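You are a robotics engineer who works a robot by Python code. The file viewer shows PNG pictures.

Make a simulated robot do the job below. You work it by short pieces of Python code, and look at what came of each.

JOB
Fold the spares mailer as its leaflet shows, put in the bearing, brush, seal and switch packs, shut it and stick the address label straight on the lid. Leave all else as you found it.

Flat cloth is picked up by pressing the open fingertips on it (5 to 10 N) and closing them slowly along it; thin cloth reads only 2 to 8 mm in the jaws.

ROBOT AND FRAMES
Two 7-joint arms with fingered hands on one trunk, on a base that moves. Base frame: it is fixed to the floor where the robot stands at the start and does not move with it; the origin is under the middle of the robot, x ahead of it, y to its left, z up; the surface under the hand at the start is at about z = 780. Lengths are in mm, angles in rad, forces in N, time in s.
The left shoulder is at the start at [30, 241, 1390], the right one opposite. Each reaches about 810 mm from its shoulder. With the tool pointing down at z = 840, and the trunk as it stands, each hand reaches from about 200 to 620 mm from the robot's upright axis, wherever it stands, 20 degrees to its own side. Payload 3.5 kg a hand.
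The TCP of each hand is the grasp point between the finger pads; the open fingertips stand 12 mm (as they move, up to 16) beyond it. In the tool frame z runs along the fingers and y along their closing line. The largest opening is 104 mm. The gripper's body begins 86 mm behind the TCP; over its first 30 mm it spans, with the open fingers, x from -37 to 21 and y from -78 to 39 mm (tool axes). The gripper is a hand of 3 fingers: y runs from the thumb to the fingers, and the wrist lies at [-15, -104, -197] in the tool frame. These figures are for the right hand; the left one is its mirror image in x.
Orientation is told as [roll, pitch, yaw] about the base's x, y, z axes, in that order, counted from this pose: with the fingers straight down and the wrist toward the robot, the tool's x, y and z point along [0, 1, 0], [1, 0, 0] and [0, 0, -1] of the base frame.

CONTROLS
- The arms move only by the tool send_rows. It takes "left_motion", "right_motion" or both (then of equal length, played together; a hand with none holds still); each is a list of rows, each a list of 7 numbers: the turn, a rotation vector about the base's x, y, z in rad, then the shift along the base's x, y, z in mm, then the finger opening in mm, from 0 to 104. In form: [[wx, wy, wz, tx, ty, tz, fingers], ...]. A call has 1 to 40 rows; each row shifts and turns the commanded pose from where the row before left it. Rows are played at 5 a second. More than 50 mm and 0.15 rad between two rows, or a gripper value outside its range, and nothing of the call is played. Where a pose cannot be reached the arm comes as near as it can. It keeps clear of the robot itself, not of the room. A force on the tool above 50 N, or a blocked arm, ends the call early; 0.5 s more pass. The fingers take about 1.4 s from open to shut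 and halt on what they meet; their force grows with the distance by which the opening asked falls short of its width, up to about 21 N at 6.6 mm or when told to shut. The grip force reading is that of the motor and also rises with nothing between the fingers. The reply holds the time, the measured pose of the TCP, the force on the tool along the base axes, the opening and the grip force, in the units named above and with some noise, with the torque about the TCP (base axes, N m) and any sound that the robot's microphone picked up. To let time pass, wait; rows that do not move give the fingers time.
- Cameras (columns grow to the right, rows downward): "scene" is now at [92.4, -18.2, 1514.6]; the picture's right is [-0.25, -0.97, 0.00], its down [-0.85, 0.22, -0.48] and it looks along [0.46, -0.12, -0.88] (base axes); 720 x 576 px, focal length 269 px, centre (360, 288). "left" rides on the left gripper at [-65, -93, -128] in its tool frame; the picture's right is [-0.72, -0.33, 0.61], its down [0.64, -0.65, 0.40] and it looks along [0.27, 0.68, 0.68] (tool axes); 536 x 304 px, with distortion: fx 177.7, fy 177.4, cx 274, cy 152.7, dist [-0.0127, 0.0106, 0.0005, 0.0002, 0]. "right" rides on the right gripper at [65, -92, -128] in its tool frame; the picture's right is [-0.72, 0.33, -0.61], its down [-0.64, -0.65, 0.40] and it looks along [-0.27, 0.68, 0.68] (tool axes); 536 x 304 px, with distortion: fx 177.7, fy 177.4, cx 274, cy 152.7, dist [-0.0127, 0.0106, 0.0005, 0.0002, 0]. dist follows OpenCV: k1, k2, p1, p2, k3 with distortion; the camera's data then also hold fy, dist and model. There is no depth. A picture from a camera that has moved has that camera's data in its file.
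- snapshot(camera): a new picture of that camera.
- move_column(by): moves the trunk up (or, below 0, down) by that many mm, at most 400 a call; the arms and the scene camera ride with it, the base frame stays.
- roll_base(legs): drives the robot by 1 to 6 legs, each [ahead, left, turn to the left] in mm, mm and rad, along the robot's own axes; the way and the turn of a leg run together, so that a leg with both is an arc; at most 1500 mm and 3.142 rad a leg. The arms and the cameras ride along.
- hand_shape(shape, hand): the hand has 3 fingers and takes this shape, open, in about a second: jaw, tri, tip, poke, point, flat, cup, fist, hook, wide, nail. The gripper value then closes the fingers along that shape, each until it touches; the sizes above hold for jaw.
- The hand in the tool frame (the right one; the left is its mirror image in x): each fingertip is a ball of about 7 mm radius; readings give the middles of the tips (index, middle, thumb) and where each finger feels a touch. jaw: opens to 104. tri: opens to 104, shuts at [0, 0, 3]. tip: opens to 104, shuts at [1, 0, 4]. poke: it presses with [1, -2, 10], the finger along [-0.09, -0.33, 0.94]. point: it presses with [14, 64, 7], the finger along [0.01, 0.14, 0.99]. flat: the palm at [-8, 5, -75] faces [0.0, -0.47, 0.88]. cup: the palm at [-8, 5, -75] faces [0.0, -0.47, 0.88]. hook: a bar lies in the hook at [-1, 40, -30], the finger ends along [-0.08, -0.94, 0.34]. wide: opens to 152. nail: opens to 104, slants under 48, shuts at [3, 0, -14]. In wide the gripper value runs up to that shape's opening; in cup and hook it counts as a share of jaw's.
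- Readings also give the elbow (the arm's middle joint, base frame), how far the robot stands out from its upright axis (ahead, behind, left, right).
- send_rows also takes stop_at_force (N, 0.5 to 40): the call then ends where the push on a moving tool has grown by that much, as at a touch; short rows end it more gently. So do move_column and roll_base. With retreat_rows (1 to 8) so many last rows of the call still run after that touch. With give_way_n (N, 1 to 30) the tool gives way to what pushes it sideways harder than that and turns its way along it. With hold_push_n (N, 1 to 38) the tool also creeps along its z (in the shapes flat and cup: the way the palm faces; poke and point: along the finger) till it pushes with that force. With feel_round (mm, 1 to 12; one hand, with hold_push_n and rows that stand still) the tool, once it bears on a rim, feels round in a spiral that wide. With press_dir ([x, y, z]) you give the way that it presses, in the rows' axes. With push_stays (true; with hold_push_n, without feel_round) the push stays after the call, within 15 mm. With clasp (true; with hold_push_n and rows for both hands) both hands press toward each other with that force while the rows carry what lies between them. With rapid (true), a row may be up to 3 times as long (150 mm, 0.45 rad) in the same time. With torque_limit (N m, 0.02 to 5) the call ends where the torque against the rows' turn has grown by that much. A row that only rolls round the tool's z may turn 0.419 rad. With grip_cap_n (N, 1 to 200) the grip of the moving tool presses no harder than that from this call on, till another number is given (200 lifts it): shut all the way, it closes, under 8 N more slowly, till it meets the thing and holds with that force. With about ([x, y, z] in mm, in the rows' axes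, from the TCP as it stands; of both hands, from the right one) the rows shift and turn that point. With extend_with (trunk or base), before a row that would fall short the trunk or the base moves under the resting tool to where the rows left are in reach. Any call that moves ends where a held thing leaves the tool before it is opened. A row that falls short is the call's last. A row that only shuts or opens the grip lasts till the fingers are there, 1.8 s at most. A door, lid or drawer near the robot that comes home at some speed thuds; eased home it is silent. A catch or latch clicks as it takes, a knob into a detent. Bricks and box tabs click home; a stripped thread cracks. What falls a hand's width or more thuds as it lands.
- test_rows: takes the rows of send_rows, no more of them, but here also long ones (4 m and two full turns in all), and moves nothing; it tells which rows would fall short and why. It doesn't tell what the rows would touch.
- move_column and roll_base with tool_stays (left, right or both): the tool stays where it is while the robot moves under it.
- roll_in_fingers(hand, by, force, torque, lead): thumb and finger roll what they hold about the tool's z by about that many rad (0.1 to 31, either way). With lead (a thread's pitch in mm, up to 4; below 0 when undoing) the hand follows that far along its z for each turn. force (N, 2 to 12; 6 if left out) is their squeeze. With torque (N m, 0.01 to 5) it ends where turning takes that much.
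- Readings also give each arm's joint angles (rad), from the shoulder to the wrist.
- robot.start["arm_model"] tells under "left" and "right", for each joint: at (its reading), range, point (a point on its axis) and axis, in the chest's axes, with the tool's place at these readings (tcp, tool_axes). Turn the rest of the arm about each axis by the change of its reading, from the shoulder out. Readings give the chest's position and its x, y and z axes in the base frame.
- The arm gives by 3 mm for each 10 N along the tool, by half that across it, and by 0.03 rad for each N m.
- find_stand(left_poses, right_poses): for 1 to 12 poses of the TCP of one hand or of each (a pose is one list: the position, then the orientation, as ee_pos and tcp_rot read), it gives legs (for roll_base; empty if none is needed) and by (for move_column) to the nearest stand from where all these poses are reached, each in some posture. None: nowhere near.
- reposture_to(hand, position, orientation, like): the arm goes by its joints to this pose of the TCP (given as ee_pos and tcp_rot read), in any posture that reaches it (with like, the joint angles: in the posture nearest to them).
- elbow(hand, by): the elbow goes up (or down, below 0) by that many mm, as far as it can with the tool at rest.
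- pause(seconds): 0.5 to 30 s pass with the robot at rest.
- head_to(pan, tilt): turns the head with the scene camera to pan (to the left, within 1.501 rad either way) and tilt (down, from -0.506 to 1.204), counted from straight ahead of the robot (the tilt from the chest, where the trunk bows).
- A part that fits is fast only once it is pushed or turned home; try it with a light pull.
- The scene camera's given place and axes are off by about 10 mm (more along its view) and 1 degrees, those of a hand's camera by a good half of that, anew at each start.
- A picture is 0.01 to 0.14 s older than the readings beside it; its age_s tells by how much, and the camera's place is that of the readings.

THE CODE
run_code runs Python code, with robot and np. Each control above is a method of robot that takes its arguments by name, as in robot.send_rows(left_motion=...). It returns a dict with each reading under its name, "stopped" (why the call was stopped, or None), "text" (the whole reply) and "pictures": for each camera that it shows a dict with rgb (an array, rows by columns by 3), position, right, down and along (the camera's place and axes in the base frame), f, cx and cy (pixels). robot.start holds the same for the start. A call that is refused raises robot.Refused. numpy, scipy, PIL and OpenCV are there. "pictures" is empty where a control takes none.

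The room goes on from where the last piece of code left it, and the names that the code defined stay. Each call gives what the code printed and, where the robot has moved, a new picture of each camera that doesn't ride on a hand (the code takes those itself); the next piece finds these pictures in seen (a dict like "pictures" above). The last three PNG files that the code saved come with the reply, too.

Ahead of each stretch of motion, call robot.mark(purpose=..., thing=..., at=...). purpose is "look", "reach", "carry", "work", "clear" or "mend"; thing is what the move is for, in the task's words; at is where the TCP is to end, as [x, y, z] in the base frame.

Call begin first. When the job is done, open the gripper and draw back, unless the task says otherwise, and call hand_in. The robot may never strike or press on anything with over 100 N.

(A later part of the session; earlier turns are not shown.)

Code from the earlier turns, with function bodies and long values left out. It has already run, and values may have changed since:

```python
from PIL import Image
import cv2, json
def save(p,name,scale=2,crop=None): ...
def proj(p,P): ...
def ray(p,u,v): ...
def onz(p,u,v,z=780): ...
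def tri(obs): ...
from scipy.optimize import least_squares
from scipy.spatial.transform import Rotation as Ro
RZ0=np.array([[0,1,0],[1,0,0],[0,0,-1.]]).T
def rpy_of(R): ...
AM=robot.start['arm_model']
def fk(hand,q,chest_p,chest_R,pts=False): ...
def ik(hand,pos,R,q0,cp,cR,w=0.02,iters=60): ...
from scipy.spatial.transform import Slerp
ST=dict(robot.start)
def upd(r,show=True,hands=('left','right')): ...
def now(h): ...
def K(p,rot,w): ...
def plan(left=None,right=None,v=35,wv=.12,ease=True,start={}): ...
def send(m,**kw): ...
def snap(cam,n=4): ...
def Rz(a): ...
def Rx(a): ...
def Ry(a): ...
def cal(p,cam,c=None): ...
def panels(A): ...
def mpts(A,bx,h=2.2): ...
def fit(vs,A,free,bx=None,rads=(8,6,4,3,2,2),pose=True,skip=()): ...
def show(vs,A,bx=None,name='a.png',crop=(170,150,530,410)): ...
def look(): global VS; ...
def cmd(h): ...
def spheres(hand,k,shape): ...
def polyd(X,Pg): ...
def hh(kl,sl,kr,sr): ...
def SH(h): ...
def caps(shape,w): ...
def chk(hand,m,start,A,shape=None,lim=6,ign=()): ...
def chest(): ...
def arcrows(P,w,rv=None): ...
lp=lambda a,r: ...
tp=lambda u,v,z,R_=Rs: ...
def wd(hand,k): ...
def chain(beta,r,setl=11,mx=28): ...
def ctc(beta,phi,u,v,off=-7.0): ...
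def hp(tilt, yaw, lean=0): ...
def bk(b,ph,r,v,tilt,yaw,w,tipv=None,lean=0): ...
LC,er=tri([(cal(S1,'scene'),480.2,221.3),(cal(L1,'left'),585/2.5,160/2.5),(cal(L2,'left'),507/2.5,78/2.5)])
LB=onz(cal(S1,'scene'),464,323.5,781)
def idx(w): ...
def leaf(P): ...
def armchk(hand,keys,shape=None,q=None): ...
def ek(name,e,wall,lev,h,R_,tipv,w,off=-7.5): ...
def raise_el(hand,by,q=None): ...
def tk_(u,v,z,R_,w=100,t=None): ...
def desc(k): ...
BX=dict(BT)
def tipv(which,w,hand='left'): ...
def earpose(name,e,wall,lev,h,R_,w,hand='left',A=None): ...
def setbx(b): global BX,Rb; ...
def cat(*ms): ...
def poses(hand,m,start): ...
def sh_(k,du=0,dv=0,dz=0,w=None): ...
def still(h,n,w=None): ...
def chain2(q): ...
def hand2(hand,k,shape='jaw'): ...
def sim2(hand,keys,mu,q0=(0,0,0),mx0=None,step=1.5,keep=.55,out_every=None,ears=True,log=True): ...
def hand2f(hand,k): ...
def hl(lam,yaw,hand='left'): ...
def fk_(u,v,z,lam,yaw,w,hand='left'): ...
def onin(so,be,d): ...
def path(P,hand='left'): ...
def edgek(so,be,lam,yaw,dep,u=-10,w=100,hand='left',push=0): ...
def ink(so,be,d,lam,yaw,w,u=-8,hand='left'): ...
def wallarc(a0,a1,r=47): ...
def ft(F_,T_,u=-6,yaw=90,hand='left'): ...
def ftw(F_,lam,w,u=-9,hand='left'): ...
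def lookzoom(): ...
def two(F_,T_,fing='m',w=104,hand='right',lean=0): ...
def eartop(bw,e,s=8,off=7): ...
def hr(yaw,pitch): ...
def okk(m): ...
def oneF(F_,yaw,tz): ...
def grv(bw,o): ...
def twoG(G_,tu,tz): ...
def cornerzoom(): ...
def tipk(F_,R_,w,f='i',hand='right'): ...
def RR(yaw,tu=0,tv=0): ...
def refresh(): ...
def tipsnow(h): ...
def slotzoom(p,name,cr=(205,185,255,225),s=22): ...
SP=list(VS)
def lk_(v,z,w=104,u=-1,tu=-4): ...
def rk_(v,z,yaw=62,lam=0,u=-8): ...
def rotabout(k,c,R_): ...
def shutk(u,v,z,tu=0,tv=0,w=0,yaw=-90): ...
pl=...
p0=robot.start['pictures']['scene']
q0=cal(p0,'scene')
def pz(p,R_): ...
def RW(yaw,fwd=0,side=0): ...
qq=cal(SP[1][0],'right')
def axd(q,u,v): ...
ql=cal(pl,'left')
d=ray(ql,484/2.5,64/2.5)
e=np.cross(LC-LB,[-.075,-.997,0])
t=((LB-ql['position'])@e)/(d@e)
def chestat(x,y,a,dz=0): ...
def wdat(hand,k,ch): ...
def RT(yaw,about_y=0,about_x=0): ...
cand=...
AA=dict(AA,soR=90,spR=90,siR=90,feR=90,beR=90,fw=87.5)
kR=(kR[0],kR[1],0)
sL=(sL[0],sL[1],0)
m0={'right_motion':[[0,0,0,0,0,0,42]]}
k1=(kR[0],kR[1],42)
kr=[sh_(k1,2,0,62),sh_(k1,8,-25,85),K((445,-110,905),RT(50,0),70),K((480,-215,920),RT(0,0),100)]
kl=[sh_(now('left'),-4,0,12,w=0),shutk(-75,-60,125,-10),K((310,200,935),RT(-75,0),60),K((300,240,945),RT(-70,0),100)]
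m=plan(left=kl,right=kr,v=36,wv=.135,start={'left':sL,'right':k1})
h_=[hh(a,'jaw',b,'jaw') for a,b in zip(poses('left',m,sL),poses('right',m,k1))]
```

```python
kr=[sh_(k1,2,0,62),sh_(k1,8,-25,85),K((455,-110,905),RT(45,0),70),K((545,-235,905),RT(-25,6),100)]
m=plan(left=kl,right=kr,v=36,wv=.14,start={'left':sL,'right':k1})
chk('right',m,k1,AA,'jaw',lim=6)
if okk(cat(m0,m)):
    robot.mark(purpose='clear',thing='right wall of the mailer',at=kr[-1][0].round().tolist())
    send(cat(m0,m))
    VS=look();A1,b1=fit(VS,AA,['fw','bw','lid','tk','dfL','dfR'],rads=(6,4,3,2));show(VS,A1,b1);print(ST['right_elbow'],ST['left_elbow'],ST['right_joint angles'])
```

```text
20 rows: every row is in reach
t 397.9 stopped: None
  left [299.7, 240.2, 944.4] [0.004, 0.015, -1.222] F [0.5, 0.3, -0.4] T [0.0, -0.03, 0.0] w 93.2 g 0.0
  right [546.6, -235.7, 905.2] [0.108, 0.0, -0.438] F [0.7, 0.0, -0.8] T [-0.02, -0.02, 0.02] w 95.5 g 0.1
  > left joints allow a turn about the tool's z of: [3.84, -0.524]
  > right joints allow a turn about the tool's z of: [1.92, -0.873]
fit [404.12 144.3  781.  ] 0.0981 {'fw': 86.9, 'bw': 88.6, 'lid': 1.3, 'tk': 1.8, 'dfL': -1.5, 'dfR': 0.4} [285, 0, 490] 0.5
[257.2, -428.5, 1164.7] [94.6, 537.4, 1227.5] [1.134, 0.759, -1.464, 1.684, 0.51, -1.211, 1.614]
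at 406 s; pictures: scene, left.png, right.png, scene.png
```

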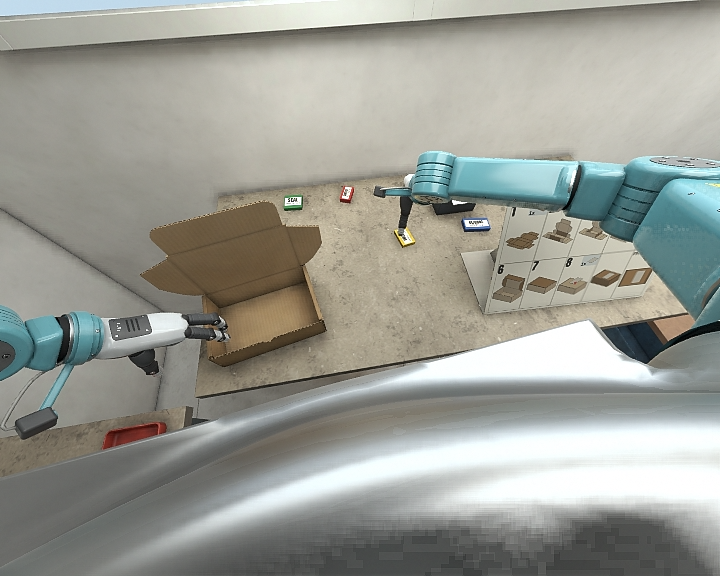

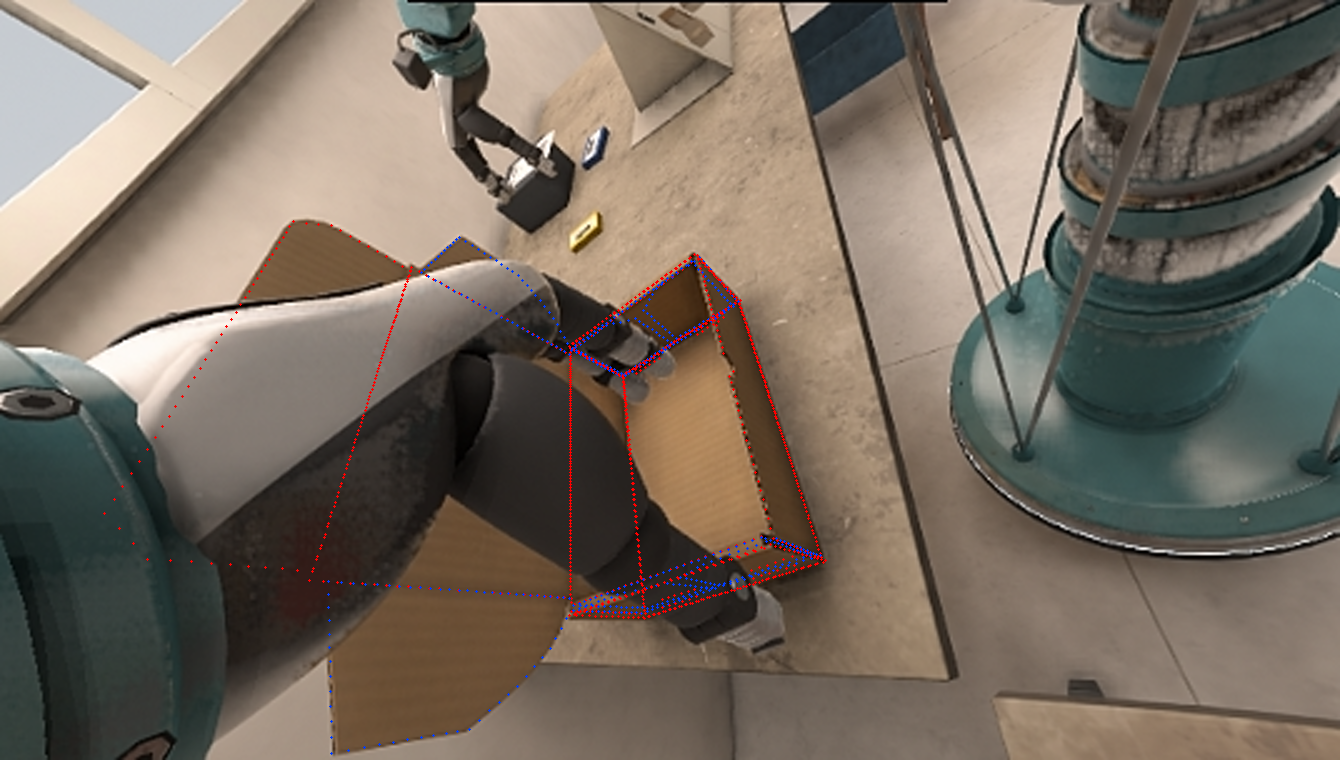

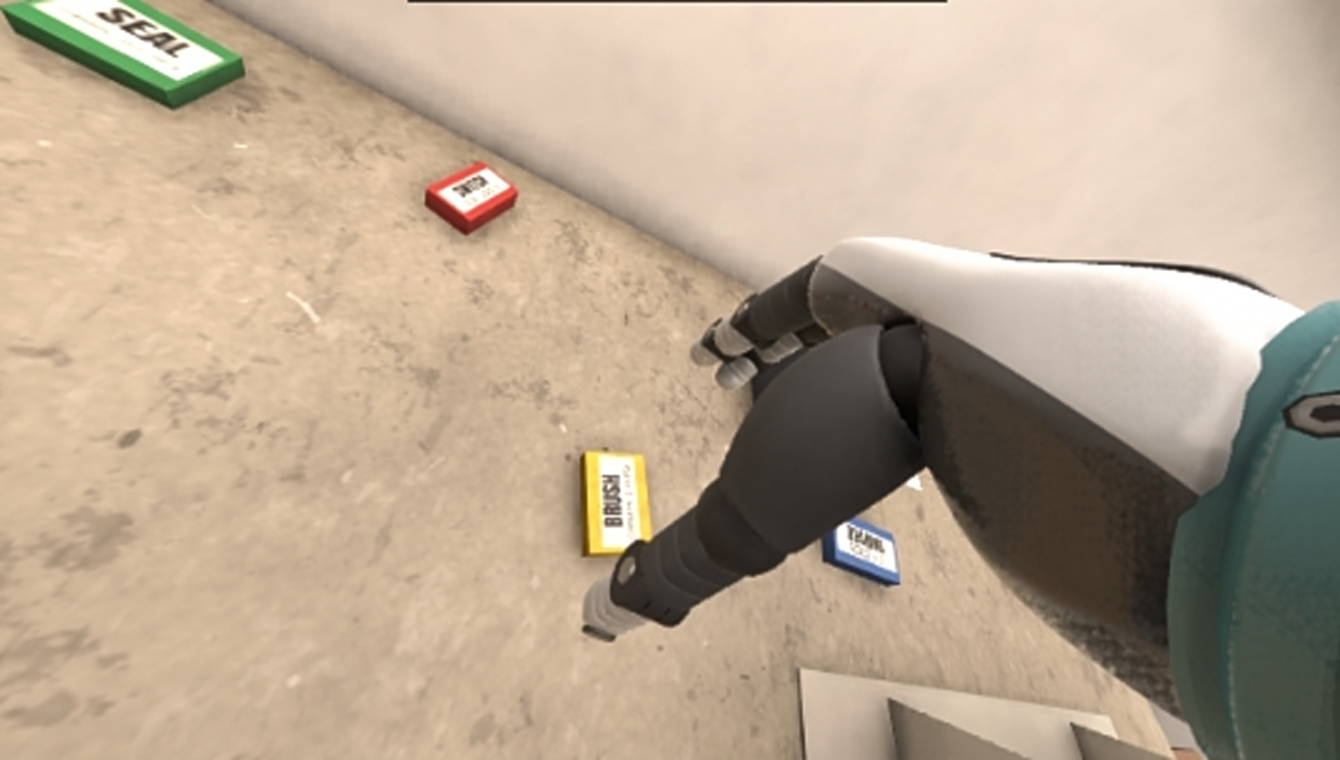

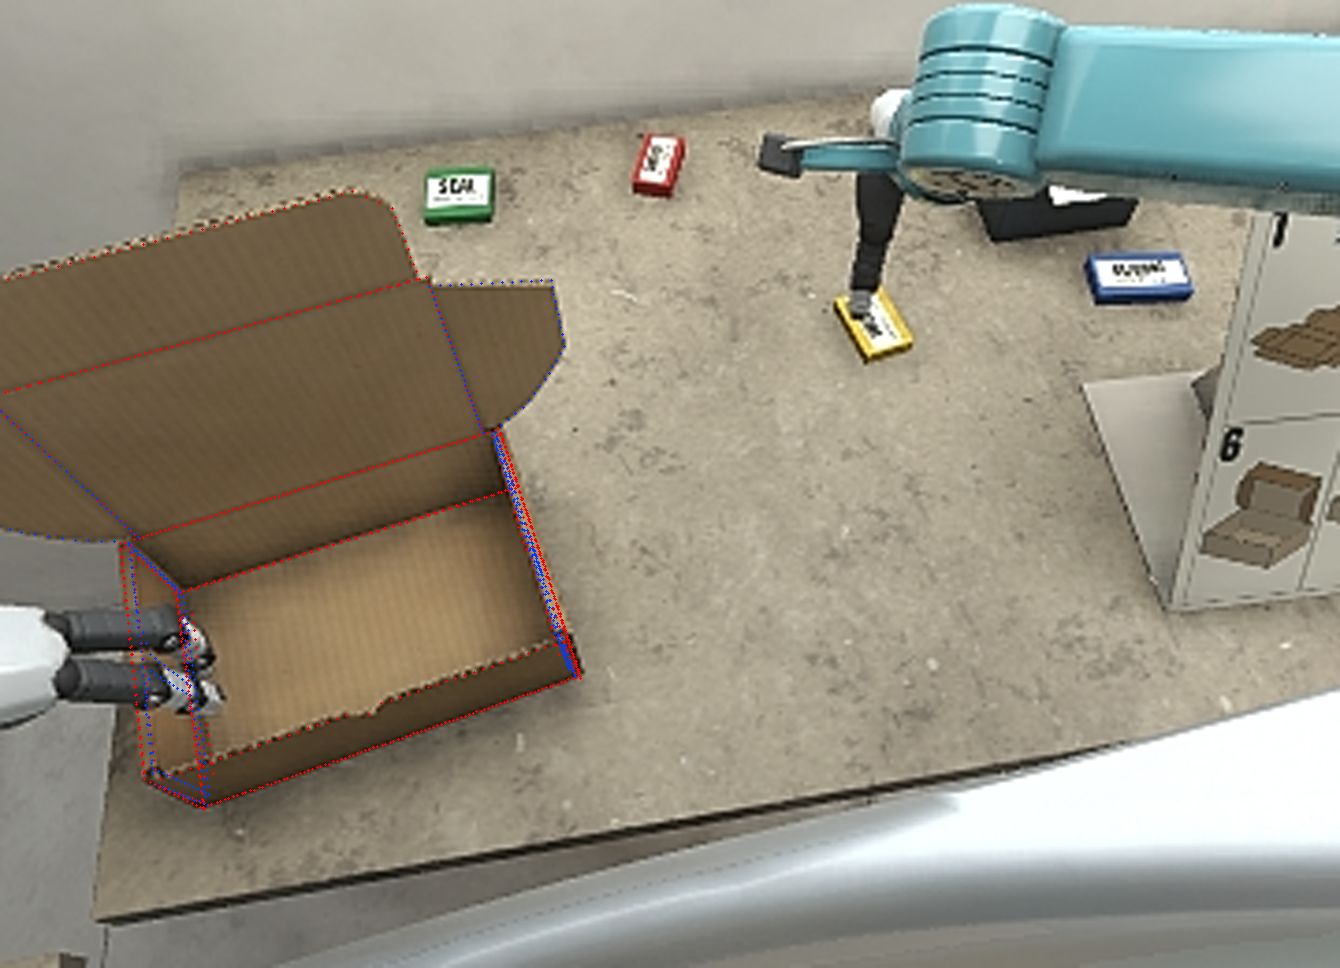

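```python
setbx(b1);AA=dict(A1)
from scipy.spatial import ConvexHull
def pcorn(x):
    cx,cy,ya,L,Wd,H=x[:6];z0=x[6] if len(x)>6 else 781
    return np.array([[cx,cy,z0]])+np.array([[a*L/2,b*Wd/2,h*H] for h in(0,1) for a,b in((1,1),(1,-1),(-1,-1),(-1,1))])@Rz(np.radians(ya)).T
def pmask(im,col):
    f=im.astype(float);R_,G_,B_=f[...,0],f[...,1],f[...,2];S_=f.sum(-1)+30
    return {'seal':(G_-R_)/S_*6+.15,'switch':(R_-G_)/S_*3.2-.15,'brush':(G_-B_)/S_*3.5-.17,'bearing':(B_-R_)/S_*3+.32}[col]
def pobs(p,c,n,x0,s=4):
    q=cal(p,c);uv=proj(q,pcorn(x0))
    if uv.min()<-50: return None
    lo=np.maximum(np.floor(uv.min(0)-8),0).astype(int);hi=np.ceil(uv.max(0)+8).astype(int);im=p['rgb'][lo[1]:hi[1],lo[0]:hi[0]]
    if im.size==0: return None
    M=cv2.resize(pmask(im,n),None,fx=s,fy=s,interpolation=cv2.INTER_LINEAR)>.5
    cs,_=cv2.findContours(M.astype(np.uint8),cv2.RETR_EXTERNAL,cv2.CHAIN_APPROX_NONE)
    cs=[c_ for c_ in cs if cv2.contourArea(c_)>20]
    if not cs: return None
    Hh=cv2.convexHull(np.vstack(cs))[:,0].astype(float);P=np.vstack([a+np.linspace(0,1,max(2,int(np.linalg.norm(b-a)/s)),endpoint=False)[:,None]*(b-a) for a,b in zip(Hh,np.roll(Hh,-1,0))])
    return q,(P+.5)/s+lo
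def pfit(vs,n,x0,fix=False):
    O=[o for o in(pobs(p,c,n,x0) for p,c in vs) if o]
    def rs(x):
        o=[]
        for q,P in O:
            E=ConvexHull(proj(q,pcorn(x))).equations;o.append((P@E[:,:2].T+E[:,2]).max(1))
        return np.r_[np.concatenate(o),(x-x0)/np.array([30,30,20]+[.1 if fix else 10]*3+[.1]*(len(x0)-6))]
    f=least_squares(rs,np.array(x0,float),loss='cauchy',f_scale=.6);print(n,f.x.round(1),len(O),round(float(np.median(np.abs(f.fun))),2));return f.x
def pshow(p,c,xs,name,s=2.5,crop=None):
    q=cal(p,c);im=p['rgb'];c0=(0,0)
    if crop: im=im[crop[1]:crop[3],crop[0]:crop[2]];c0=crop[:2]
    im=cv2.resize(im,None,fx=s,fy=s,interpolation=cv2.INTER_CUBIC)
    for x in xs:
        for u,v in (proj(q,pcorn(x))-c0)*s:
            if abs(u)<5000: cv2.circle(im,(int(u),int(v)),2,(255,0,255),-1)
    Image.fromarray(im).save(name)
PK={'bearing':[551,-481,-103,74,42,17],'brush':[560,-260,7,62,42,15],'seal':[778,32,-100,56,48,20],'switch':[772,-138,-27,58,32,20]}
for n in PK: PK[n]=pfit(VS[1:]+[(p0,'scene')]*(n!='seal')+[VS[0]]*(n in('brush','bearing')),n,np.array(PK[n],float))
pshow(VS[1][0],'right',PK.values(),'r.png');pshow(VS[2][0],'scene',PK.values(),'s.png',6,(275,175,500,255))
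qa=cal(VS[0][0],'left');qb=cal(pl,'left')
for a_,b_ in[((1015,305),(1168,292)),((1022,452),(1318,510))]: print(tri([(qa,a_[0]/2.5,a_[1]/2.5),(qb,b_[0]/2.5,b_[1]/2.5)]))
def rod(a1,a2,b1_,b2_):
    n1=np.cross(ray(qa,*np.array(a1)/2.5),ray(qa,*np.array(a2)/2.5));n2=np.cross(ray(qb,*np.array(b1_)/2.5),ray(qb,*np.array(b2_)/2.5))
    return [np.linalg.solve(np.array([n1,n2,[0,0,1]]),[n1@qa['position'],n2@qb['position'],z]).round(0) for z in(400,781)]
print(rod((1022,452),(895,0),(1318,510),(1235,0)),rod((1015,305),(905,0),(1168,292),(1100,0)),rod((1015,305),(1078,30),(1168,292),(1275,0)))
```

```text
bearing [ 556.4 -486.  -101.8   75.1   41.3    8.6] 4 0.3
brush [ 566.9 -262.2    6.1   59.9   40.6    4.3] 4 0.16
seal [ 790.2   35.4 -100.4   55.3   55.2   10.7] 2 0.29
switch [ 776.7 -137.8  -26.5   54.1   32.5   17.1] 3 0.33
(array([  73.01, -164.63,  273.09]), [np.float64(0.1), np.float64(0.1)])
(array([161.33,  72.05, 267.27]), [np.float64(2.3), np.float64(2.3)])
[array([160.,  52., 400.]), array([147., -24., 781.])] [array([  84., -154.,  400.]), array([ 118., -121.,  781.])] [array([  52., -160.,  400.]), array([ -12., -145.,  781.])]
at 406 s; pictures: r.png, s.png
```

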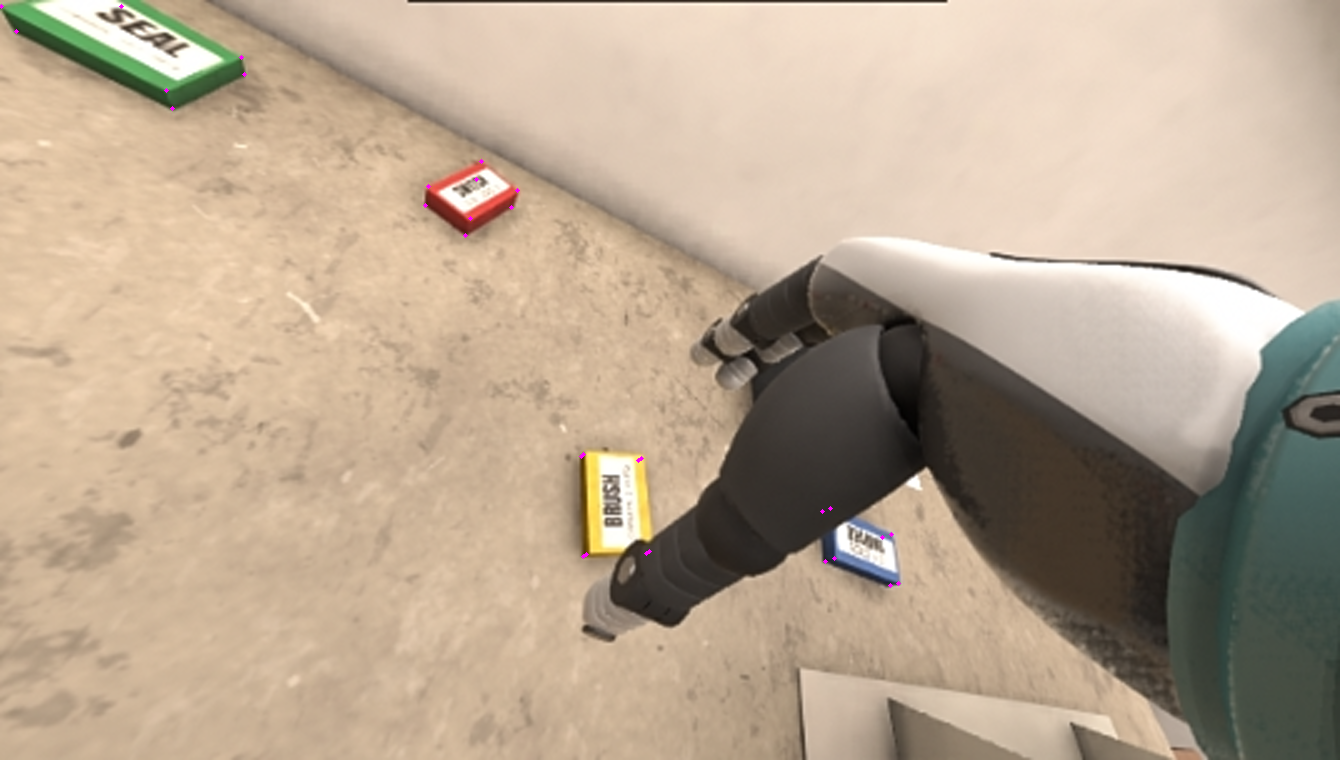

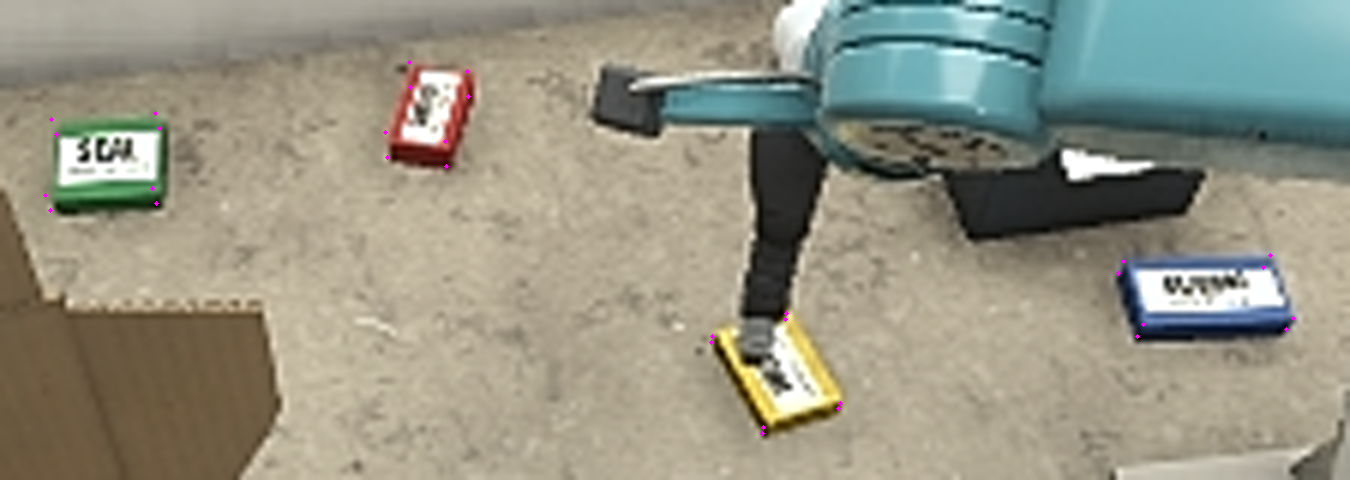

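```python
q=np.array([1.216,0.211,-1.841,1.258,1.663,-0.663,-0.757])
for k in poses('right',m,k1): q,_,_=ik('right',k[0],k[1],q,*chest())
print(q.round(2),fk('right',q,*chest(),True)[2][3].round(0),ST['right_joint angles'],ST['right_elbow'])
def armpts(hand,q,ch):
    P=fk(hand,q,*ch,True)[2];t=np.linspace(0,1,12)[:,None]
    return np.vstack([P[1]+t*(P[3]-P[1]),P[3]+t*(P[5]-P[3])]),np.r_[[55]*12,np.linspace(52,42,12)],P
def boxd(P,A=None,bx=None):
    bx=bx or BX;X=np.c_[(P-bx['c'])@Rz(bx['yaw']),np.ones(len(P))];d=np.full(len(P),1e9)
    for n,(T,Pg) in panels(A or AA).items():
        if n[:4]=='slot': continue
        q=X@np.linalg.inv(T).T;d=np.minimum(d,np.hypot(polyd(q[:,:2],Pg),q[:,2]-1.5)-1.5)
    return d
PRN=dict(c=np.array([672.5,-453.5]),yaw=np.radians(-6.3))
def prnd(P):
    Q=(P-[*PRN['c'],781])@Rz(PRN['yaw'])
    def bd(lo,hi): return np.linalg.norm(np.maximum(np.maximum(np.array(lo)-Q,Q-np.array(hi)),0),axis=1)
    return np.minimum(bd((-54,-59,0),(54,59,70)),bd((-86,-41,68),(0,41,72)))
def envchk(hand,k,q,ch,shape='jaw',A=None):
    Pa,ra,P=armpts(hand,q,ch);S_,rs,_=spheres(hand,k,shape);Q=np.vstack([Pa,S_]);r_=np.r_[ra,rs]
    return dict(el=P[3].round().astype(int).tolist(),leaf=round(float((leaf(Q)-r_).min())),box=round(float((boxd(Q,A)-r_).min())),prn=round(float((prnd(Q)-r_).min())))
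def sols(hand,k,ch,n=60,seed=0):
    rg=np.array(AM[hand]['range']);rn=np.random.default_rng(seed);o=[]
    for i in range(n):
        q,e1,e2=ik(hand,k[0],k[1],rn.uniform(rg[:,0]*.8,rg[:,1]*.8),*ch,iters=80)
        if e1<1 and e2<.01: o.append(q)
    return o
chB=chestat(60,0,38)
for nm,k in[('long',K((556,-486,792),RT(-102,10),100)),('short',K((556,-486,792),RT(-12,-30),70))]:
    S_=sols('right',k,chB);R2=[(envchk('right',k,q,chB),q.round(2).tolist()) for q in S_]
    R2.sort(key=lambda x:x[0]['el'][1]);print(nm)
    for x in R2[::max(1,len(R2)//12)]: print('  ',x)
```

```text
[ 1.16  0.76 -1.5   1.69  0.52 -1.21  1.63] [ 258. -428. 1170.] [1.134, 0.759, -1.464, 1.684, 0.51, -1.211, 1.614] [257.2, -428.5, 1164.7]
long
   ({'el': [332, -427, 1175], 'leaf': -18, 'box': 306, 'prn': 12}, [-0.85, 1.07, 0.26, 1.49, -2.55, 1.21, -0.55])
   ({'el': [308, -422, 1147], 'leaf': -33, 'box': 306, 'prn': 12}, [-0.77, 0.94, 0.35, 1.49, -2.66, 1.29, -0.69])
   ({'el': [285, -408, 1115], 'leaf': -38, 'box': 306, 'prn': 12}, [-0.68, 0.79, 0.46, 1.49, -2.79, 1.36, -0.84])
   ({'el': [424, -397, 1242], 'leaf': 24, 'box': 306, 'prn': 12}, [-0.81, 1.51, -0.31, 1.49, -2.25, 0.89, -0.15])
   ({'el': [431, -392, 1245], 'leaf': 27, 'box': 306, 'prn': 12}, [2.72, 1.6, 2.41, 1.49, -2.24, 0.86, -0.12])
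   ({'el': [434, -390, 1246], 'leaf': 29, 'box': 306, 'prn': 12}, [-0.05, 1.55, -1.13, 1.49, -2.23, 0.85, -0.11])
   ({'el': [437, -387, 1247], 'leaf': 30, 'box': 306, 'prn': 12}, [0.72, 1.55, -1.91, 1.49, -2.22, 0.83, -0.09])
   ({'el': [440, -385, 1248], 'leaf': 31, 'box': 306, 'prn': 12}, [1.14, 1.54, -2.35, 1.49, -2.21, 0.82, -0.08])
   ({'el': [441, -384, 1249], 'leaf': 32, 'box': 306, 'prn': 12}, [1.29, 1.54, -2.51, 1.49, -2.21, 0.82, -0.07])
   ({'el': [257, -341, 1039], 'leaf': -22, 'box': 301, 'prn': 12}, [-0.4, 0.47, 0.76, 1.49, -0.02, -1.43, 1.87])
   ({'el': [294, -223, 989], 'leaf': 31, 'box': 221, 'prn': 12}, [0.05, 0.19, 1.23, 1.49, 2.67, 1.3, -1.81])
   ({'el': [301, -212, 988], 'leaf': 36, 'box': 210, 'prn': 12}, [0.09, 0.17, 1.27, 1.49, -0.52, -1.27, 1.29])
   ({'el': [320, -189, 989], 'leaf': 46, 'box': 189, 'prn': 12}, [0.2, 0.15, 1.39, 1.49, -0.6, -1.21, 1.18])
   ({'el': [334, -173, 992], 'leaf': 51, 'box': 169, 'prn': 12}, [0.28, 0.14, 1.47, 1.49, -0.66, -1.16, 1.11])
   ({'el': [527, -172, 1178], 'leaf': 70, 'box': 196, 'prn': 12}, [1.3, 0.61, 2.52, 1.49, 2.35, 0.19, 2.84])
   ({'el': [525, -166, 1171], 'leaf': 70, 'box': 187, 'prn': 12}, [1.28, 0.58, 2.5, 1.49, 2.27, 0.22, 2.97])
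   ({'el': [342, -166, 994], 'leaf': 53, 'box': 159, 'prn': 12}, [0.32, 0.13, 1.51, 1.49, -0.69, -1.13, 1.07])
   ({'el': [512, -144, 1143], 'leaf': 70, 'box': 150, 'prn': 12}, [1.17, 0.47, 2.38, 1.49, -1.03, -0.34, 0.15])
   ({'el': [502, -135, 1127], 'leaf': 70, 'box': 131, 'prn': 12}, [1.11, 0.42, 2.32, 1.49, 2.09, 0.42, -2.88])
   ({'el': [468, -119, 1083], 'leaf': 70, 'box': 90, 'prn': 12}, [0.93, 0.29, 2.13, 1.49, -1.02, -0.62, 0.51])
   ({'el': [432, -119, 1047], 'leaf': 69, 'box': 81, 'prn': 12}, [0.75, 0.2, 1.95, 1.49, -0.95, -0.79, 0.68])
short
   ({'el': [241, -418, 1125], 'leaf': -41, 'box': 298, 'prn': -14}, [-0.84, 0.7, 0.48, 1.6, -0.01, -0.86, 0.9])
   ({'el': [425, -397, 1246], 'leaf': -15, 'box': 298, 'prn': -14}, [-0.8, 1.54, -0.53, 1.6, 0.02, -0.85, 2.14])
   ({'el': [428, -395, 1247], 'leaf': -14, 'box': 298, 'prn': -14}, [-0.49, 1.55, -0.85, 1.6, 0.02, -0.85, 2.16])
   ({'el': [428, -395, 1247], 'leaf': -14, 'box': 298, 'prn': -14}, [-0.48, 1.55, -0.86, 1.6, 0.02, -0.85, 2.16])
   ({'el': [430, -393, 1247], 'leaf': -14, 'box': 298, 'prn': -14}, [-0.2, 1.55, -1.15, 1.6, 0.02, -0.85, 2.17])
   ({'el': [436, -389, 1248], 'leaf': -12, 'box': 298, 'prn': -14}, [1.12, 1.54, -2.5, 1.6, 0.02, -0.85, 2.21])
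   ({'el': [435, -389, 1248], 'leaf': -12, 'box': 298, 'prn': -14}, [1.1, 1.54, -2.48, 1.6, 0.02, -0.85, 2.21])
   ({'el': [435, -389, 1248], 'leaf': -12, 'box': 298, 'prn': -14}, [1.11, 1.54, -2.49, 1.6, 0.02, -0.85, 2.21])
   ({'el': [237, -229, 986], 'leaf': 1, 'box': 240, 'prn': -14}, [-0.12, 0.09, 1.23, 1.6, -0.03, -0.84, -0.43])
   ({'el': [488, -135, 1105], 'leaf': 26, 'box': 115, 'prn': -14}, [1.02, 0.39, 2.39, 1.6, 0.01, -0.82, -2.25])
   ({'el': [359, -127, 1002], 'leaf': 25, 'box': 121, 'prn': -14}, [0.48, 0.06, 1.84, 1.6, -0.02, -0.82, -1.32])
   ({'el': [396, -116, 1023], 'leaf': 26, 'box': 91, 'prn': -14}, [0.63, 0.12, 2.0, 1.6, -0.01, -0.82, -1.56])
at 406 s; pictures: none, as the robot has not moved
```

```python
def follow(hand,keys,q,ch,start,n=6):
    o=[];k0=start
    for k in keys:
        sl=Slerp([0,1],Ro.from_matrix([k0[1],k[1]]))
        for f in np.linspace(0,1,n+1)[1:]:
            kk=(k0[0]+f*(k[0]-k0[0]),sl(f).as_matrix(),k0[2]+f*(k[2]-k0[2]));q,e1,e2=ik(hand,kk[0],kk[1],q,*ch);o.append((kk,q,e1))
        k0=k
    return o
def worst(hand,o,ch,shape='jaw',A=None):
    E=[envchk(hand,k,q,ch,shape,A) for k,q,e in o];return {n:min(e[n] for e in E) for n in('leaf','box','prn')},E[-1]['el'],o[-1][1].round(2).tolist(),round(max(e for _,_,e in o),1)
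kb=K((556,-486,792),RT(-102,11),100)
path=[K((545,-380,905),RT(-75,11),100),K((548,-470,880),RT(-102,11),100),kb]
for b_ in[(60,0,0),(60,0,12),(60,0,25),(60,0,38),(60,50,0),(60,50,20),(60,50,35)]:
    q=np.array(ST['right_joint angles']);k=now('right')
    for f in np.linspace(0,1,8)[1:]:
        ch=chestat(*(np.array(b_)*f));q,_,_=ik('right',k[0],k[1],q,*ch)
    print(b_,wdat('right',kb,ch),envchk('right',k,q,ch)['el'],worst('right',follow('right',path,q,ch,k),ch))
    S_=[(envchk('right',kb,q,ch),q.round(2).tolist()) for q in sols('right',kb,ch,40) if q[2]<-.8]
    S_.sort(key=lambda x:-x[0]['leaf']);print('    best up',S_[:1])
```

```text
(60, 0, 0) 533 [288, -451, 1167] ({'leaf': -37, 'box': 135, 'prn': 13}, [288, -420, 1122], [0.9, 0.74, -1.3, 1.04, 0.56, -1.35, 2.39], np.float64(0.0))
    best up [({'el': [352, -395, 1201], 'leaf': -7, 'box': 305, 'prn': 13}, [1.42, 0.61, -2.45, 1.04, -1.91, 0.99, -0.44])]
(60, 0, 12) 500 [321, -460, 1196] ({'leaf': -28, 'box': 135, 'prn': 13}, [320, -444, 1158], [0.8, 1.07, -1.39, 1.28, 0.7, -1.29, 2.6], np.float64(0.0))
    best up [({'el': [372, -421, 1211], 'leaf': 1, 'box': 305, 'prn': 13}, [1.37, 0.99, -2.32, 1.28, -2.12, 1.04, -0.31])]
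(60, 0, 25) 475 [361, -450, 1246] ({'leaf': 1, 'box': 135, 'prn': 13}, [374, -434, 1209], [0.75, 1.36, -1.62, 1.44, 0.83, -1.1, 2.84], np.float64(0.0))
    best up [({'el': [403, -416, 1230], 'leaf': 14, 'box': 305, 'prn': 13}, [1.34, 1.3, -2.38, 1.44, -2.19, 0.97, -0.18])]
(60, 0, 38) 465 [408, -410, 1308] ({'leaf': 27, 'box': 135, 'prn': 13}, [436, -389, 1253], [1.35, 1.57, -2.53, 1.47, 0.98, -0.82, 2.97], np.float64(8.3))
    best up [({'el': [440, -385, 1249], 'leaf': 29, 'box': 305, 'prn': 13}, [1.14, 1.54, -2.36, 1.5, -2.24, 0.82, -0.04])]
(60, 50, 0) 548 [262, -427, 1182] ({'leaf': -33, 'box': 135, 'prn': 13}, [288, -376, 1129], [0.92, 0.77, -1.32, 0.9, 0.61, -1.22, 2.29], np.float64(0.0))
    best up [({'el': [347, -351, 1197], 'leaf': -5, 'box': 305, 'prn': 13}, [1.4, 0.63, -2.53, 0.9, -1.8, 0.86, -0.57])]
(60, 50, 20) 503 [318, -427, 1252] ({'leaf': -10, 'box': 135, 'prn': 13}, [347, -398, 1196], [0.78, 1.29, -1.58, 1.26, 0.85, -1.04, 2.66], np.float64(0.0))
    best up [({'el': [383, -378, 1223], 'leaf': 7, 'box': 305, 'prn': 13}, [1.34, 1.22, -2.39, 1.26, -2.12, 0.88, -0.34])]
(60, 50, 35) 490 [374, -382, 1322] ({'leaf': 24, 'box': 135, 'prn': 13}, [420, -353, 1241], [0.75, 1.52, -1.96, 1.35, 0.96, -0.74, 2.94], np.float64(0.0))
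    best up [({'el': [425, -349, 1243], 'leaf': 26, 'box': 305, 'prn': 13}, [1.12, 1.5, -2.37, 1.35, -2.17, 0.71, -0.17])]
at 406 s; pictures: none, as the robot has not moved
```

```python
def jpath(hand,q0_,q1_,ch,w=100,n=16,shape='jaw'):
    o=[]
    for f in np.linspace(0,1,n+1):
        q=q0_+f*(q1_-q0_);p_,R_=fk(hand,q,*ch);o.append(((p_,R_,w),q,0))
    return o
qn=np.array(ST['right_joint angles']);ch0=chest();bB=np.array((60,0,38.))
ks_=K((545,-300,915),RT(-70,11),100)
S_=sols('right',ks_,ch0,70);S_=[q for q in S_ if abs(q[4])<1.9 and abs(q[2])<1.5];S_.sort(key=lambda q:fk('right',q,*ch0,True)[2][3][1])
for q in S_[::max(1,len(S_)//8)]:
    o=jpath('right',qn,q,ch0);q2=q
    for f in np.linspace(0,1,8)[1:]:
        ch=chestat(*(bB*f));q2,_,_=ik('right',ks_[0],ks_[1],q2,*ch)
    print(q.round(2),worst('right',o,ch0)[:2],round(min(k[0][2] for k,_,_ in o)),'->',worst('right',follow('right',path[1:],q2,ch,ks_),ch)[:3])
print('after:')
q2=qn;k=now('right')
for f in np.linspace(0,1,8)[1:]:
    ch=chestat(*(bB*f));q2,_,_=ik('right',k[0],k[1],q2,*ch)
print(q2.round(2))
qg,_,_=ik('right',kb[0],kb[1],[0.4,0.13,1.6,1.49,-0.75,-1.08,1.0],*ch)
o=follow('right',[path[1],K((545,-330,915),RT(-80,11),100)],qg,ch,kb);qs_=o[-1][1];print(qs_.round(2),worst('right',o,ch))
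o=jpath('right',q2,qs_,ch);print(worst('right',o,ch),[k[0].round().tolist() for k,_,_ in o[::2]])
```

```text
[ 1.14  0.7  -1.42  1.58  0.55 -1.61  2.22] ({'leaf': 83, 'box': 123, 'prn': 74}, [267, -414, 1164]) 905 -> ({'leaf': 27, 'box': 197, 'prn': 13}, [436, -389, 1253], [1.36, 1.57, -2.53, 1.47, 0.98, -0.82, 2.97])
[ 0.81  0.59 -0.91  1.58  0.23 -1.73  1.93] ({'leaf': 80, 'box': 122, 'prn': 74}, [237, -389, 1097]) 905 -> ({'leaf': 26, 'box': 197, 'prn': 13}, [436, -389, 1253], [1.36, 1.57, -2.54, 1.47, 0.98, -0.82, 2.97])
[ 0.59  0.34 -0.46  1.58 -0.15 -1.74  1.58] ({'leaf': 86, 'box': 114, 'prn': 74}, [210, -329, 1041]) 905 -> ({'leaf': -29, 'box': 197, 'prn': 13}, [257, -361, 1056], [-0.48, 0.53, 0.69, 1.5, 0.07, -1.42, 1.99])
[ 0.49 -0.12  0.05  1.58 -0.65 -1.55  1.12] ({'leaf': 86, 'box': 113, 'prn': 74}, [194, -208, 1018]) 905 -> ({'leaf': 19, 'box': 197, 'prn': 13}, [280, -240, 991], [-0.04, 0.21, 1.15, 1.5, -0.4, -1.32, 1.42])
[ 0.49 -0.13  0.07  1.58 -0.67 -1.53  1.11] ({'leaf': 86, 'box': 113, 'prn': 74}, [194, -203, 1019]) 905 -> ({'leaf': 20, 'box': 197, 'prn': 13}, [282, -237, 991], [-0.02, 0.2, 1.16, 1.5, -0.42, -1.31, 1.41])
[ 0.5  -0.16  0.1   1.58 -0.7  -1.52  1.08] ({'leaf': 86, 'box': 113, 'prn': 74}, [195, -196, 1020]) 905 -> ({'leaf': 22, 'box': 197, 'prn': 13}, [285, -231, 990], [0.0, 0.19, 1.19, 1.5, -0.44, -1.3, 1.38])
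[ 0.5  -0.17  0.11  1.58 -0.7  -1.51  1.08] ({'leaf': 86, 'box': 113, 'prn': 74}, [195, -194, 1020]) 905 -> ({'leaf': 23, 'box': 197, 'prn': 13}, [286, -229, 989], [0.01, 0.19, 1.19, 1.5, -0.44, -1.3, 1.38])
[ 0.5  -0.17  0.12  1.58 -0.71 -1.51  1.07] ({'leaf': 86, 'box': 113, 'prn': 74}, [195, -192, 1021]) 905 -> ({'leaf': 23, 'box': 197, 'prn': 13}, [287, -228, 989], [0.01, 0.19, 1.2, 1.5, -0.45, -1.3, 1.37])
[ 0.5  -0.22  0.16  1.58 -0.75 -1.48  1.04] ({'leaf': 86, 'box': 113, 'prn': 74}, [195, -181, 1023]) 905 -> ({'leaf': 26, 'box': 194, 'prn': 13}, [292, -220, 988], [0.05, 0.18, 1.24, 1.5, -0.48, -1.28, 1.34])
[ 0.51 -0.25  0.2   1.58 -0.78 -1.45  1.01] ({'leaf': 86, 'box': 113, 'prn': 74}, [196, -172, 1026]) 905 -> ({'leaf': 29, 'box': 184, 'prn': 13}, [297, -213, 988], [0.08, 0.17, 1.27, 1.5, -0.5, -1.26, 1.31])
[ 0.52 -0.28  0.23  1.58 -0.8  -1.43  0.99] ({'leaf': 86, 'box': 113, 'prn': 74}, [197, -165, 1028]) 905 -> ({'leaf': 31, 'box': 176, 'prn': 13}, [300, -208, 987], [0.1, 0.16, 1.29, 1.5, -0.52, -1.25, 1.28])
[ 0.54 -0.36  0.34  1.58 -0.88 -1.36  0.92] ({'leaf': 86, 'box': 113, 'prn': 74}, [200, -143, 1038]) 905 -> ({'leaf': 35, 'box': 153, 'prn': 13}, [312, -193, 988], [0.17, 0.14, 1.36, 1.5, -0.57, -1.21, 1.21])
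after:
[ 0.73  1.78 -1.66  2.36  0.14 -1.11  2.44]
[ 0.45 -0.28  1.33  2.25 -0.65 -1.38  0.55] ({'leaf': 46, 'box': 109, 'prn': 17}, [299, -43, 1006], [0.45, -0.28, 1.33, 2.25, -0.65, -1.38, 0.55], np.float64(0.0))
({'leaf': 86, 'box': 55, 'prn': 63}, [299, -43, 1006], [0.45, -0.28, 1.33, 2.25, -0.65, -1.38, 0.55], 0) [[547.0, -236.0, 905.0], [615.0, -62.0, 968.0], [647.0, 65.0, 1084.0], [671.0, 106.0, 1220.0], [706.0, 54.0, 1321.0], [743.0, -64.0, 1337.0], [753.0, -196.0, 1250.0], [694.0, -295.0, 1087.0], [545.0, -330.0, 915.0]]
at 406 s; pictures: none, as the robot has not moved
```

```python
qd,e1,e2=ik('right',ks_[0],ks_[1],[0.54,-0.34,0.31,1.58,-0.86,-1.38,0.94],*ch0);print(qd.round(2),e1)
robot.mark(purpose='reach',thing='bearing pack',at=ks_[0].round().tolist())
try:
    r=upd(robot.reposture_to(hand='right',position=ks_[0].tolist(),orientation=list(map(float,rpy_of(ks_[1]))),like=qd.round(3).tolist()))
    print(ST['right_joint angles'],ST['right_elbow'])
except robot.Refused as e: print('refused',e)
VS=look();save(VS[1][0],'r.png',2.5)
```

```text
[ 0.54 -0.34  0.31  1.58 -0.86 -1.38  0.94] 0.0043002036980790284
t 409.5 stopped: None
  left [300.1, 240.2, 944.3] [0.002, 0.015, -1.222] F [-0.2, -0.9, -0.4] T [0.01, -0.03, 0.02] w 93.5 g 0.1
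  right [544.1, -301.1, 914.7] [0.189, 0.005, -1.221] F [0.2, 0.9, -0.4] T [0.02, 0.0, 0.0] w 95.5 g 0.1
[0.527, 0.188, -0.272, 1.581, -0.33, -1.703, 1.403] [202.8, -288.2, 1024.9]
at 418 s; pictures: scene, r.png
```

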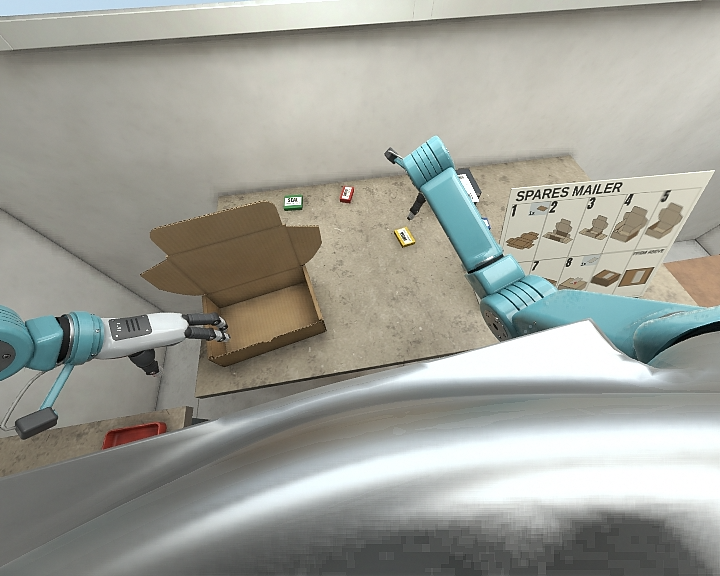

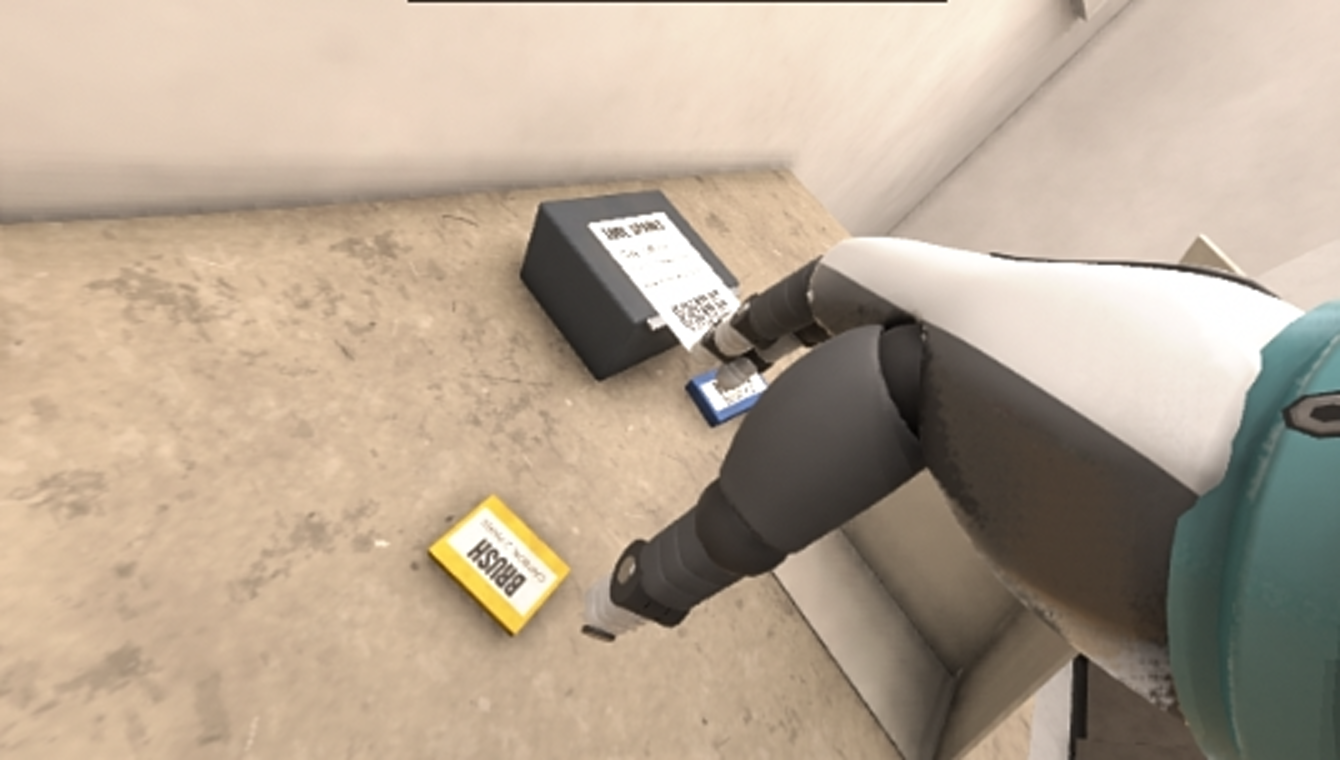

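```python
LP=[VS[1],VS[2]]
q2=np.array(ST['right_joint angles']);k=now('right');bB=np.array((60,0,40.))
for f in np.linspace(0,1,8)[1:]:
    ch=chestat(*(bB*f));q2,_,_=ik('right',k[0],k[1],q2,*ch);print(envchk('right',k,q2,ch))
robot.mark(purpose='reach',thing='bearing pack',at=k[0].round().tolist())
r=upd(robot.roll_base(legs=[[56,-18,np.radians(40)]],tool_stays='right'))
print(ST['robot x, y, heading'],ST['right_joint angles'],ST['right_elbow'],ST['chest position'])
r=upd(robot.head_to(pan=-0.85,tilt=1.0),show=False)
```

```text
{'el': [206, -297, 1014], 'leaf': 99, 'box': 173, 'prn': 74}
{'el': [212, -306, 1008], 'leaf': 99, 'box': 173, 'prn': 74}
{'el': [216, -314, 1005], 'leaf': 97, 'box': 173, 'prn': 74}
{'el': [217, -320, 1007], 'leaf': 94, 'box': 173, 'prn': 74}
{'el': [217, -323, 1012], 'leaf': 94, 'box': 173, 'prn': 74}
{'el': [214, -323, 1020], 'leaf': 96, 'box': 173, 'prn': 74}
{'el': [208, -319, 1031], 'leaf': 99, 'box': 173, 'prn': 74}
t 425.1 stopped: None
  left [134.9, 378.5, 944.8] [0.004, 0.015, -0.527] F [-0.3, -0.6, 0.4] T [-0.01, -0.02, 0.01] w 93.5 g 0.1
  right [543.4, -301.2, 914.3] [0.192, 0.0, -1.221] F [0.0, 0.1, 0.3] T [-0.02, 0.02, 0.02] w 95.5 g 0.1
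[54.1, 0.0, 0.694] [-0.487, 0.265, 0.695, 2.334, -0.086, -1.751, 1.497] [207.3, -312.3, 1026.0] [79.0, 20.5, 1281.0]
at 427 s; pictures: scene
```

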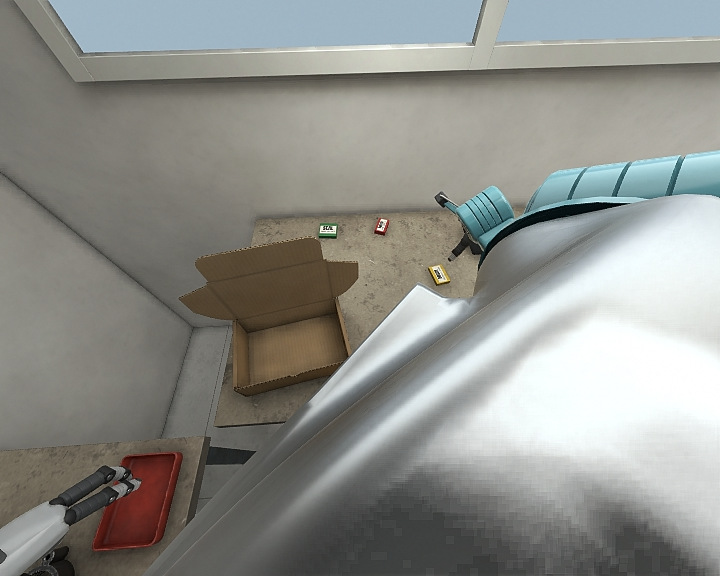

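```python
sc=(snap('scene'),'scene')
PK['brush']=pfit([LP[0],LP[1],(p0,'scene'),sc],'brush',np.array([564,-261,6,60,40,12.]))
pshow(LP[0][0],'right',[PK['brush'],np.r_[PK['bearing'][:5],13]],'r.png',8,(160,130,320,265))
ch=chest();qn=np.array(ST['right_joint angles'])
kb=K((555,-485,792.5),RT(-102,10),100)
kh=K((546,-375,895),RT(-92,10),100)
path=[K((545,-470,872),RT(-102,10),100),kb]
for g in[[0.3,0.14,1.47,1.49,-0.66,-1.16,1.11],[0.5,0.14,1.7,1.49,-0.8,-1,.9],[0.75,0.2,1.95,1.49,-0.95,-0.79,0.68]]:
    qg,_,_=ik('right',kb[0],kb[1],g,*ch);qh=follow('right',[path[0],kh],qg,ch,kb)[-1][1]
    o=jpath('right',qn,qh,ch);print(qh.round(2),worst('right',o,ch)[:2],[k[0].round().tolist() for k,_,_ in o[::4]],worst('right',follow('right',path,qh,ch,kh),ch))
print(worst('right',follow('right',[kh]+path,qn,ch,now('right')),ch))
```

```text
brush [ 566.  -263.7    6.1   59.9   41.5   -2.2] 4 0.13
[ 0.32 -0.12  1.33  2.1  -0.67 -1.47  0.84] ({'leaf': 76, 'box': 119, 'prn': 48}, [305, -95, 987]) [[545.0, -302.0, 916.0], [579.0, -336.0, 941.0], [584.0, -368.0, 947.0], [570.0, -384.0, 930.0], [546.0, -375.0, 895.0]] ({'leaf': 41, 'box': 124, 'prn': 13}, [336, -170, 990], [0.26, 0.14, 1.51, 1.5, -0.64, -1.16, 1.09], np.float64(0.0))
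[ 0.6  -0.15  1.55  2.1  -0.77 -1.27  0.6 ] ({'leaf': 71, 'box': 92, 'prn': 48}, [354, -41, 1018]) [[545.0, -302.0, 916.0], [597.0, -345.0, 962.0], [601.0, -389.0, 976.0], [577.0, -405.0, 948.0], [546.0, -375.0, 895.0]] ({'leaf': 47, 'box': 85, 'prn': 13}, [381, -136, 1007], [0.48, 0.15, 1.73, 1.5, -0.78, -1.01, 0.89], np.float64(0.0))
[ 0.92 -0.12  1.8   2.1  -0.83 -1.03  0.35] ({'leaf': 62, 'box': 38, 'prn': 48}, [413, -4, 1073]) [[545.0, -302.0, 916.0], [618.0, -357.0, 992.0], [615.0, -419.0, 1016.0], [578.0, -435.0, 971.0], [546.0, -375.0, 895.0]] ({'leaf': 47, 'box': 40, 'prn': 13}, [435, -116, 1044], [0.73, 0.22, 1.98, 1.5, -0.91, -0.8, 0.66], np.float64(0.0))
({'leaf': -7, 'box': 184, 'prn': 13}, [259, -306, 1019], [-0.32, 0.35, 0.93, 1.5, -0.14, -1.42, 1.71], np.float64(0.0))
at 432 s; pictures: r.png
```

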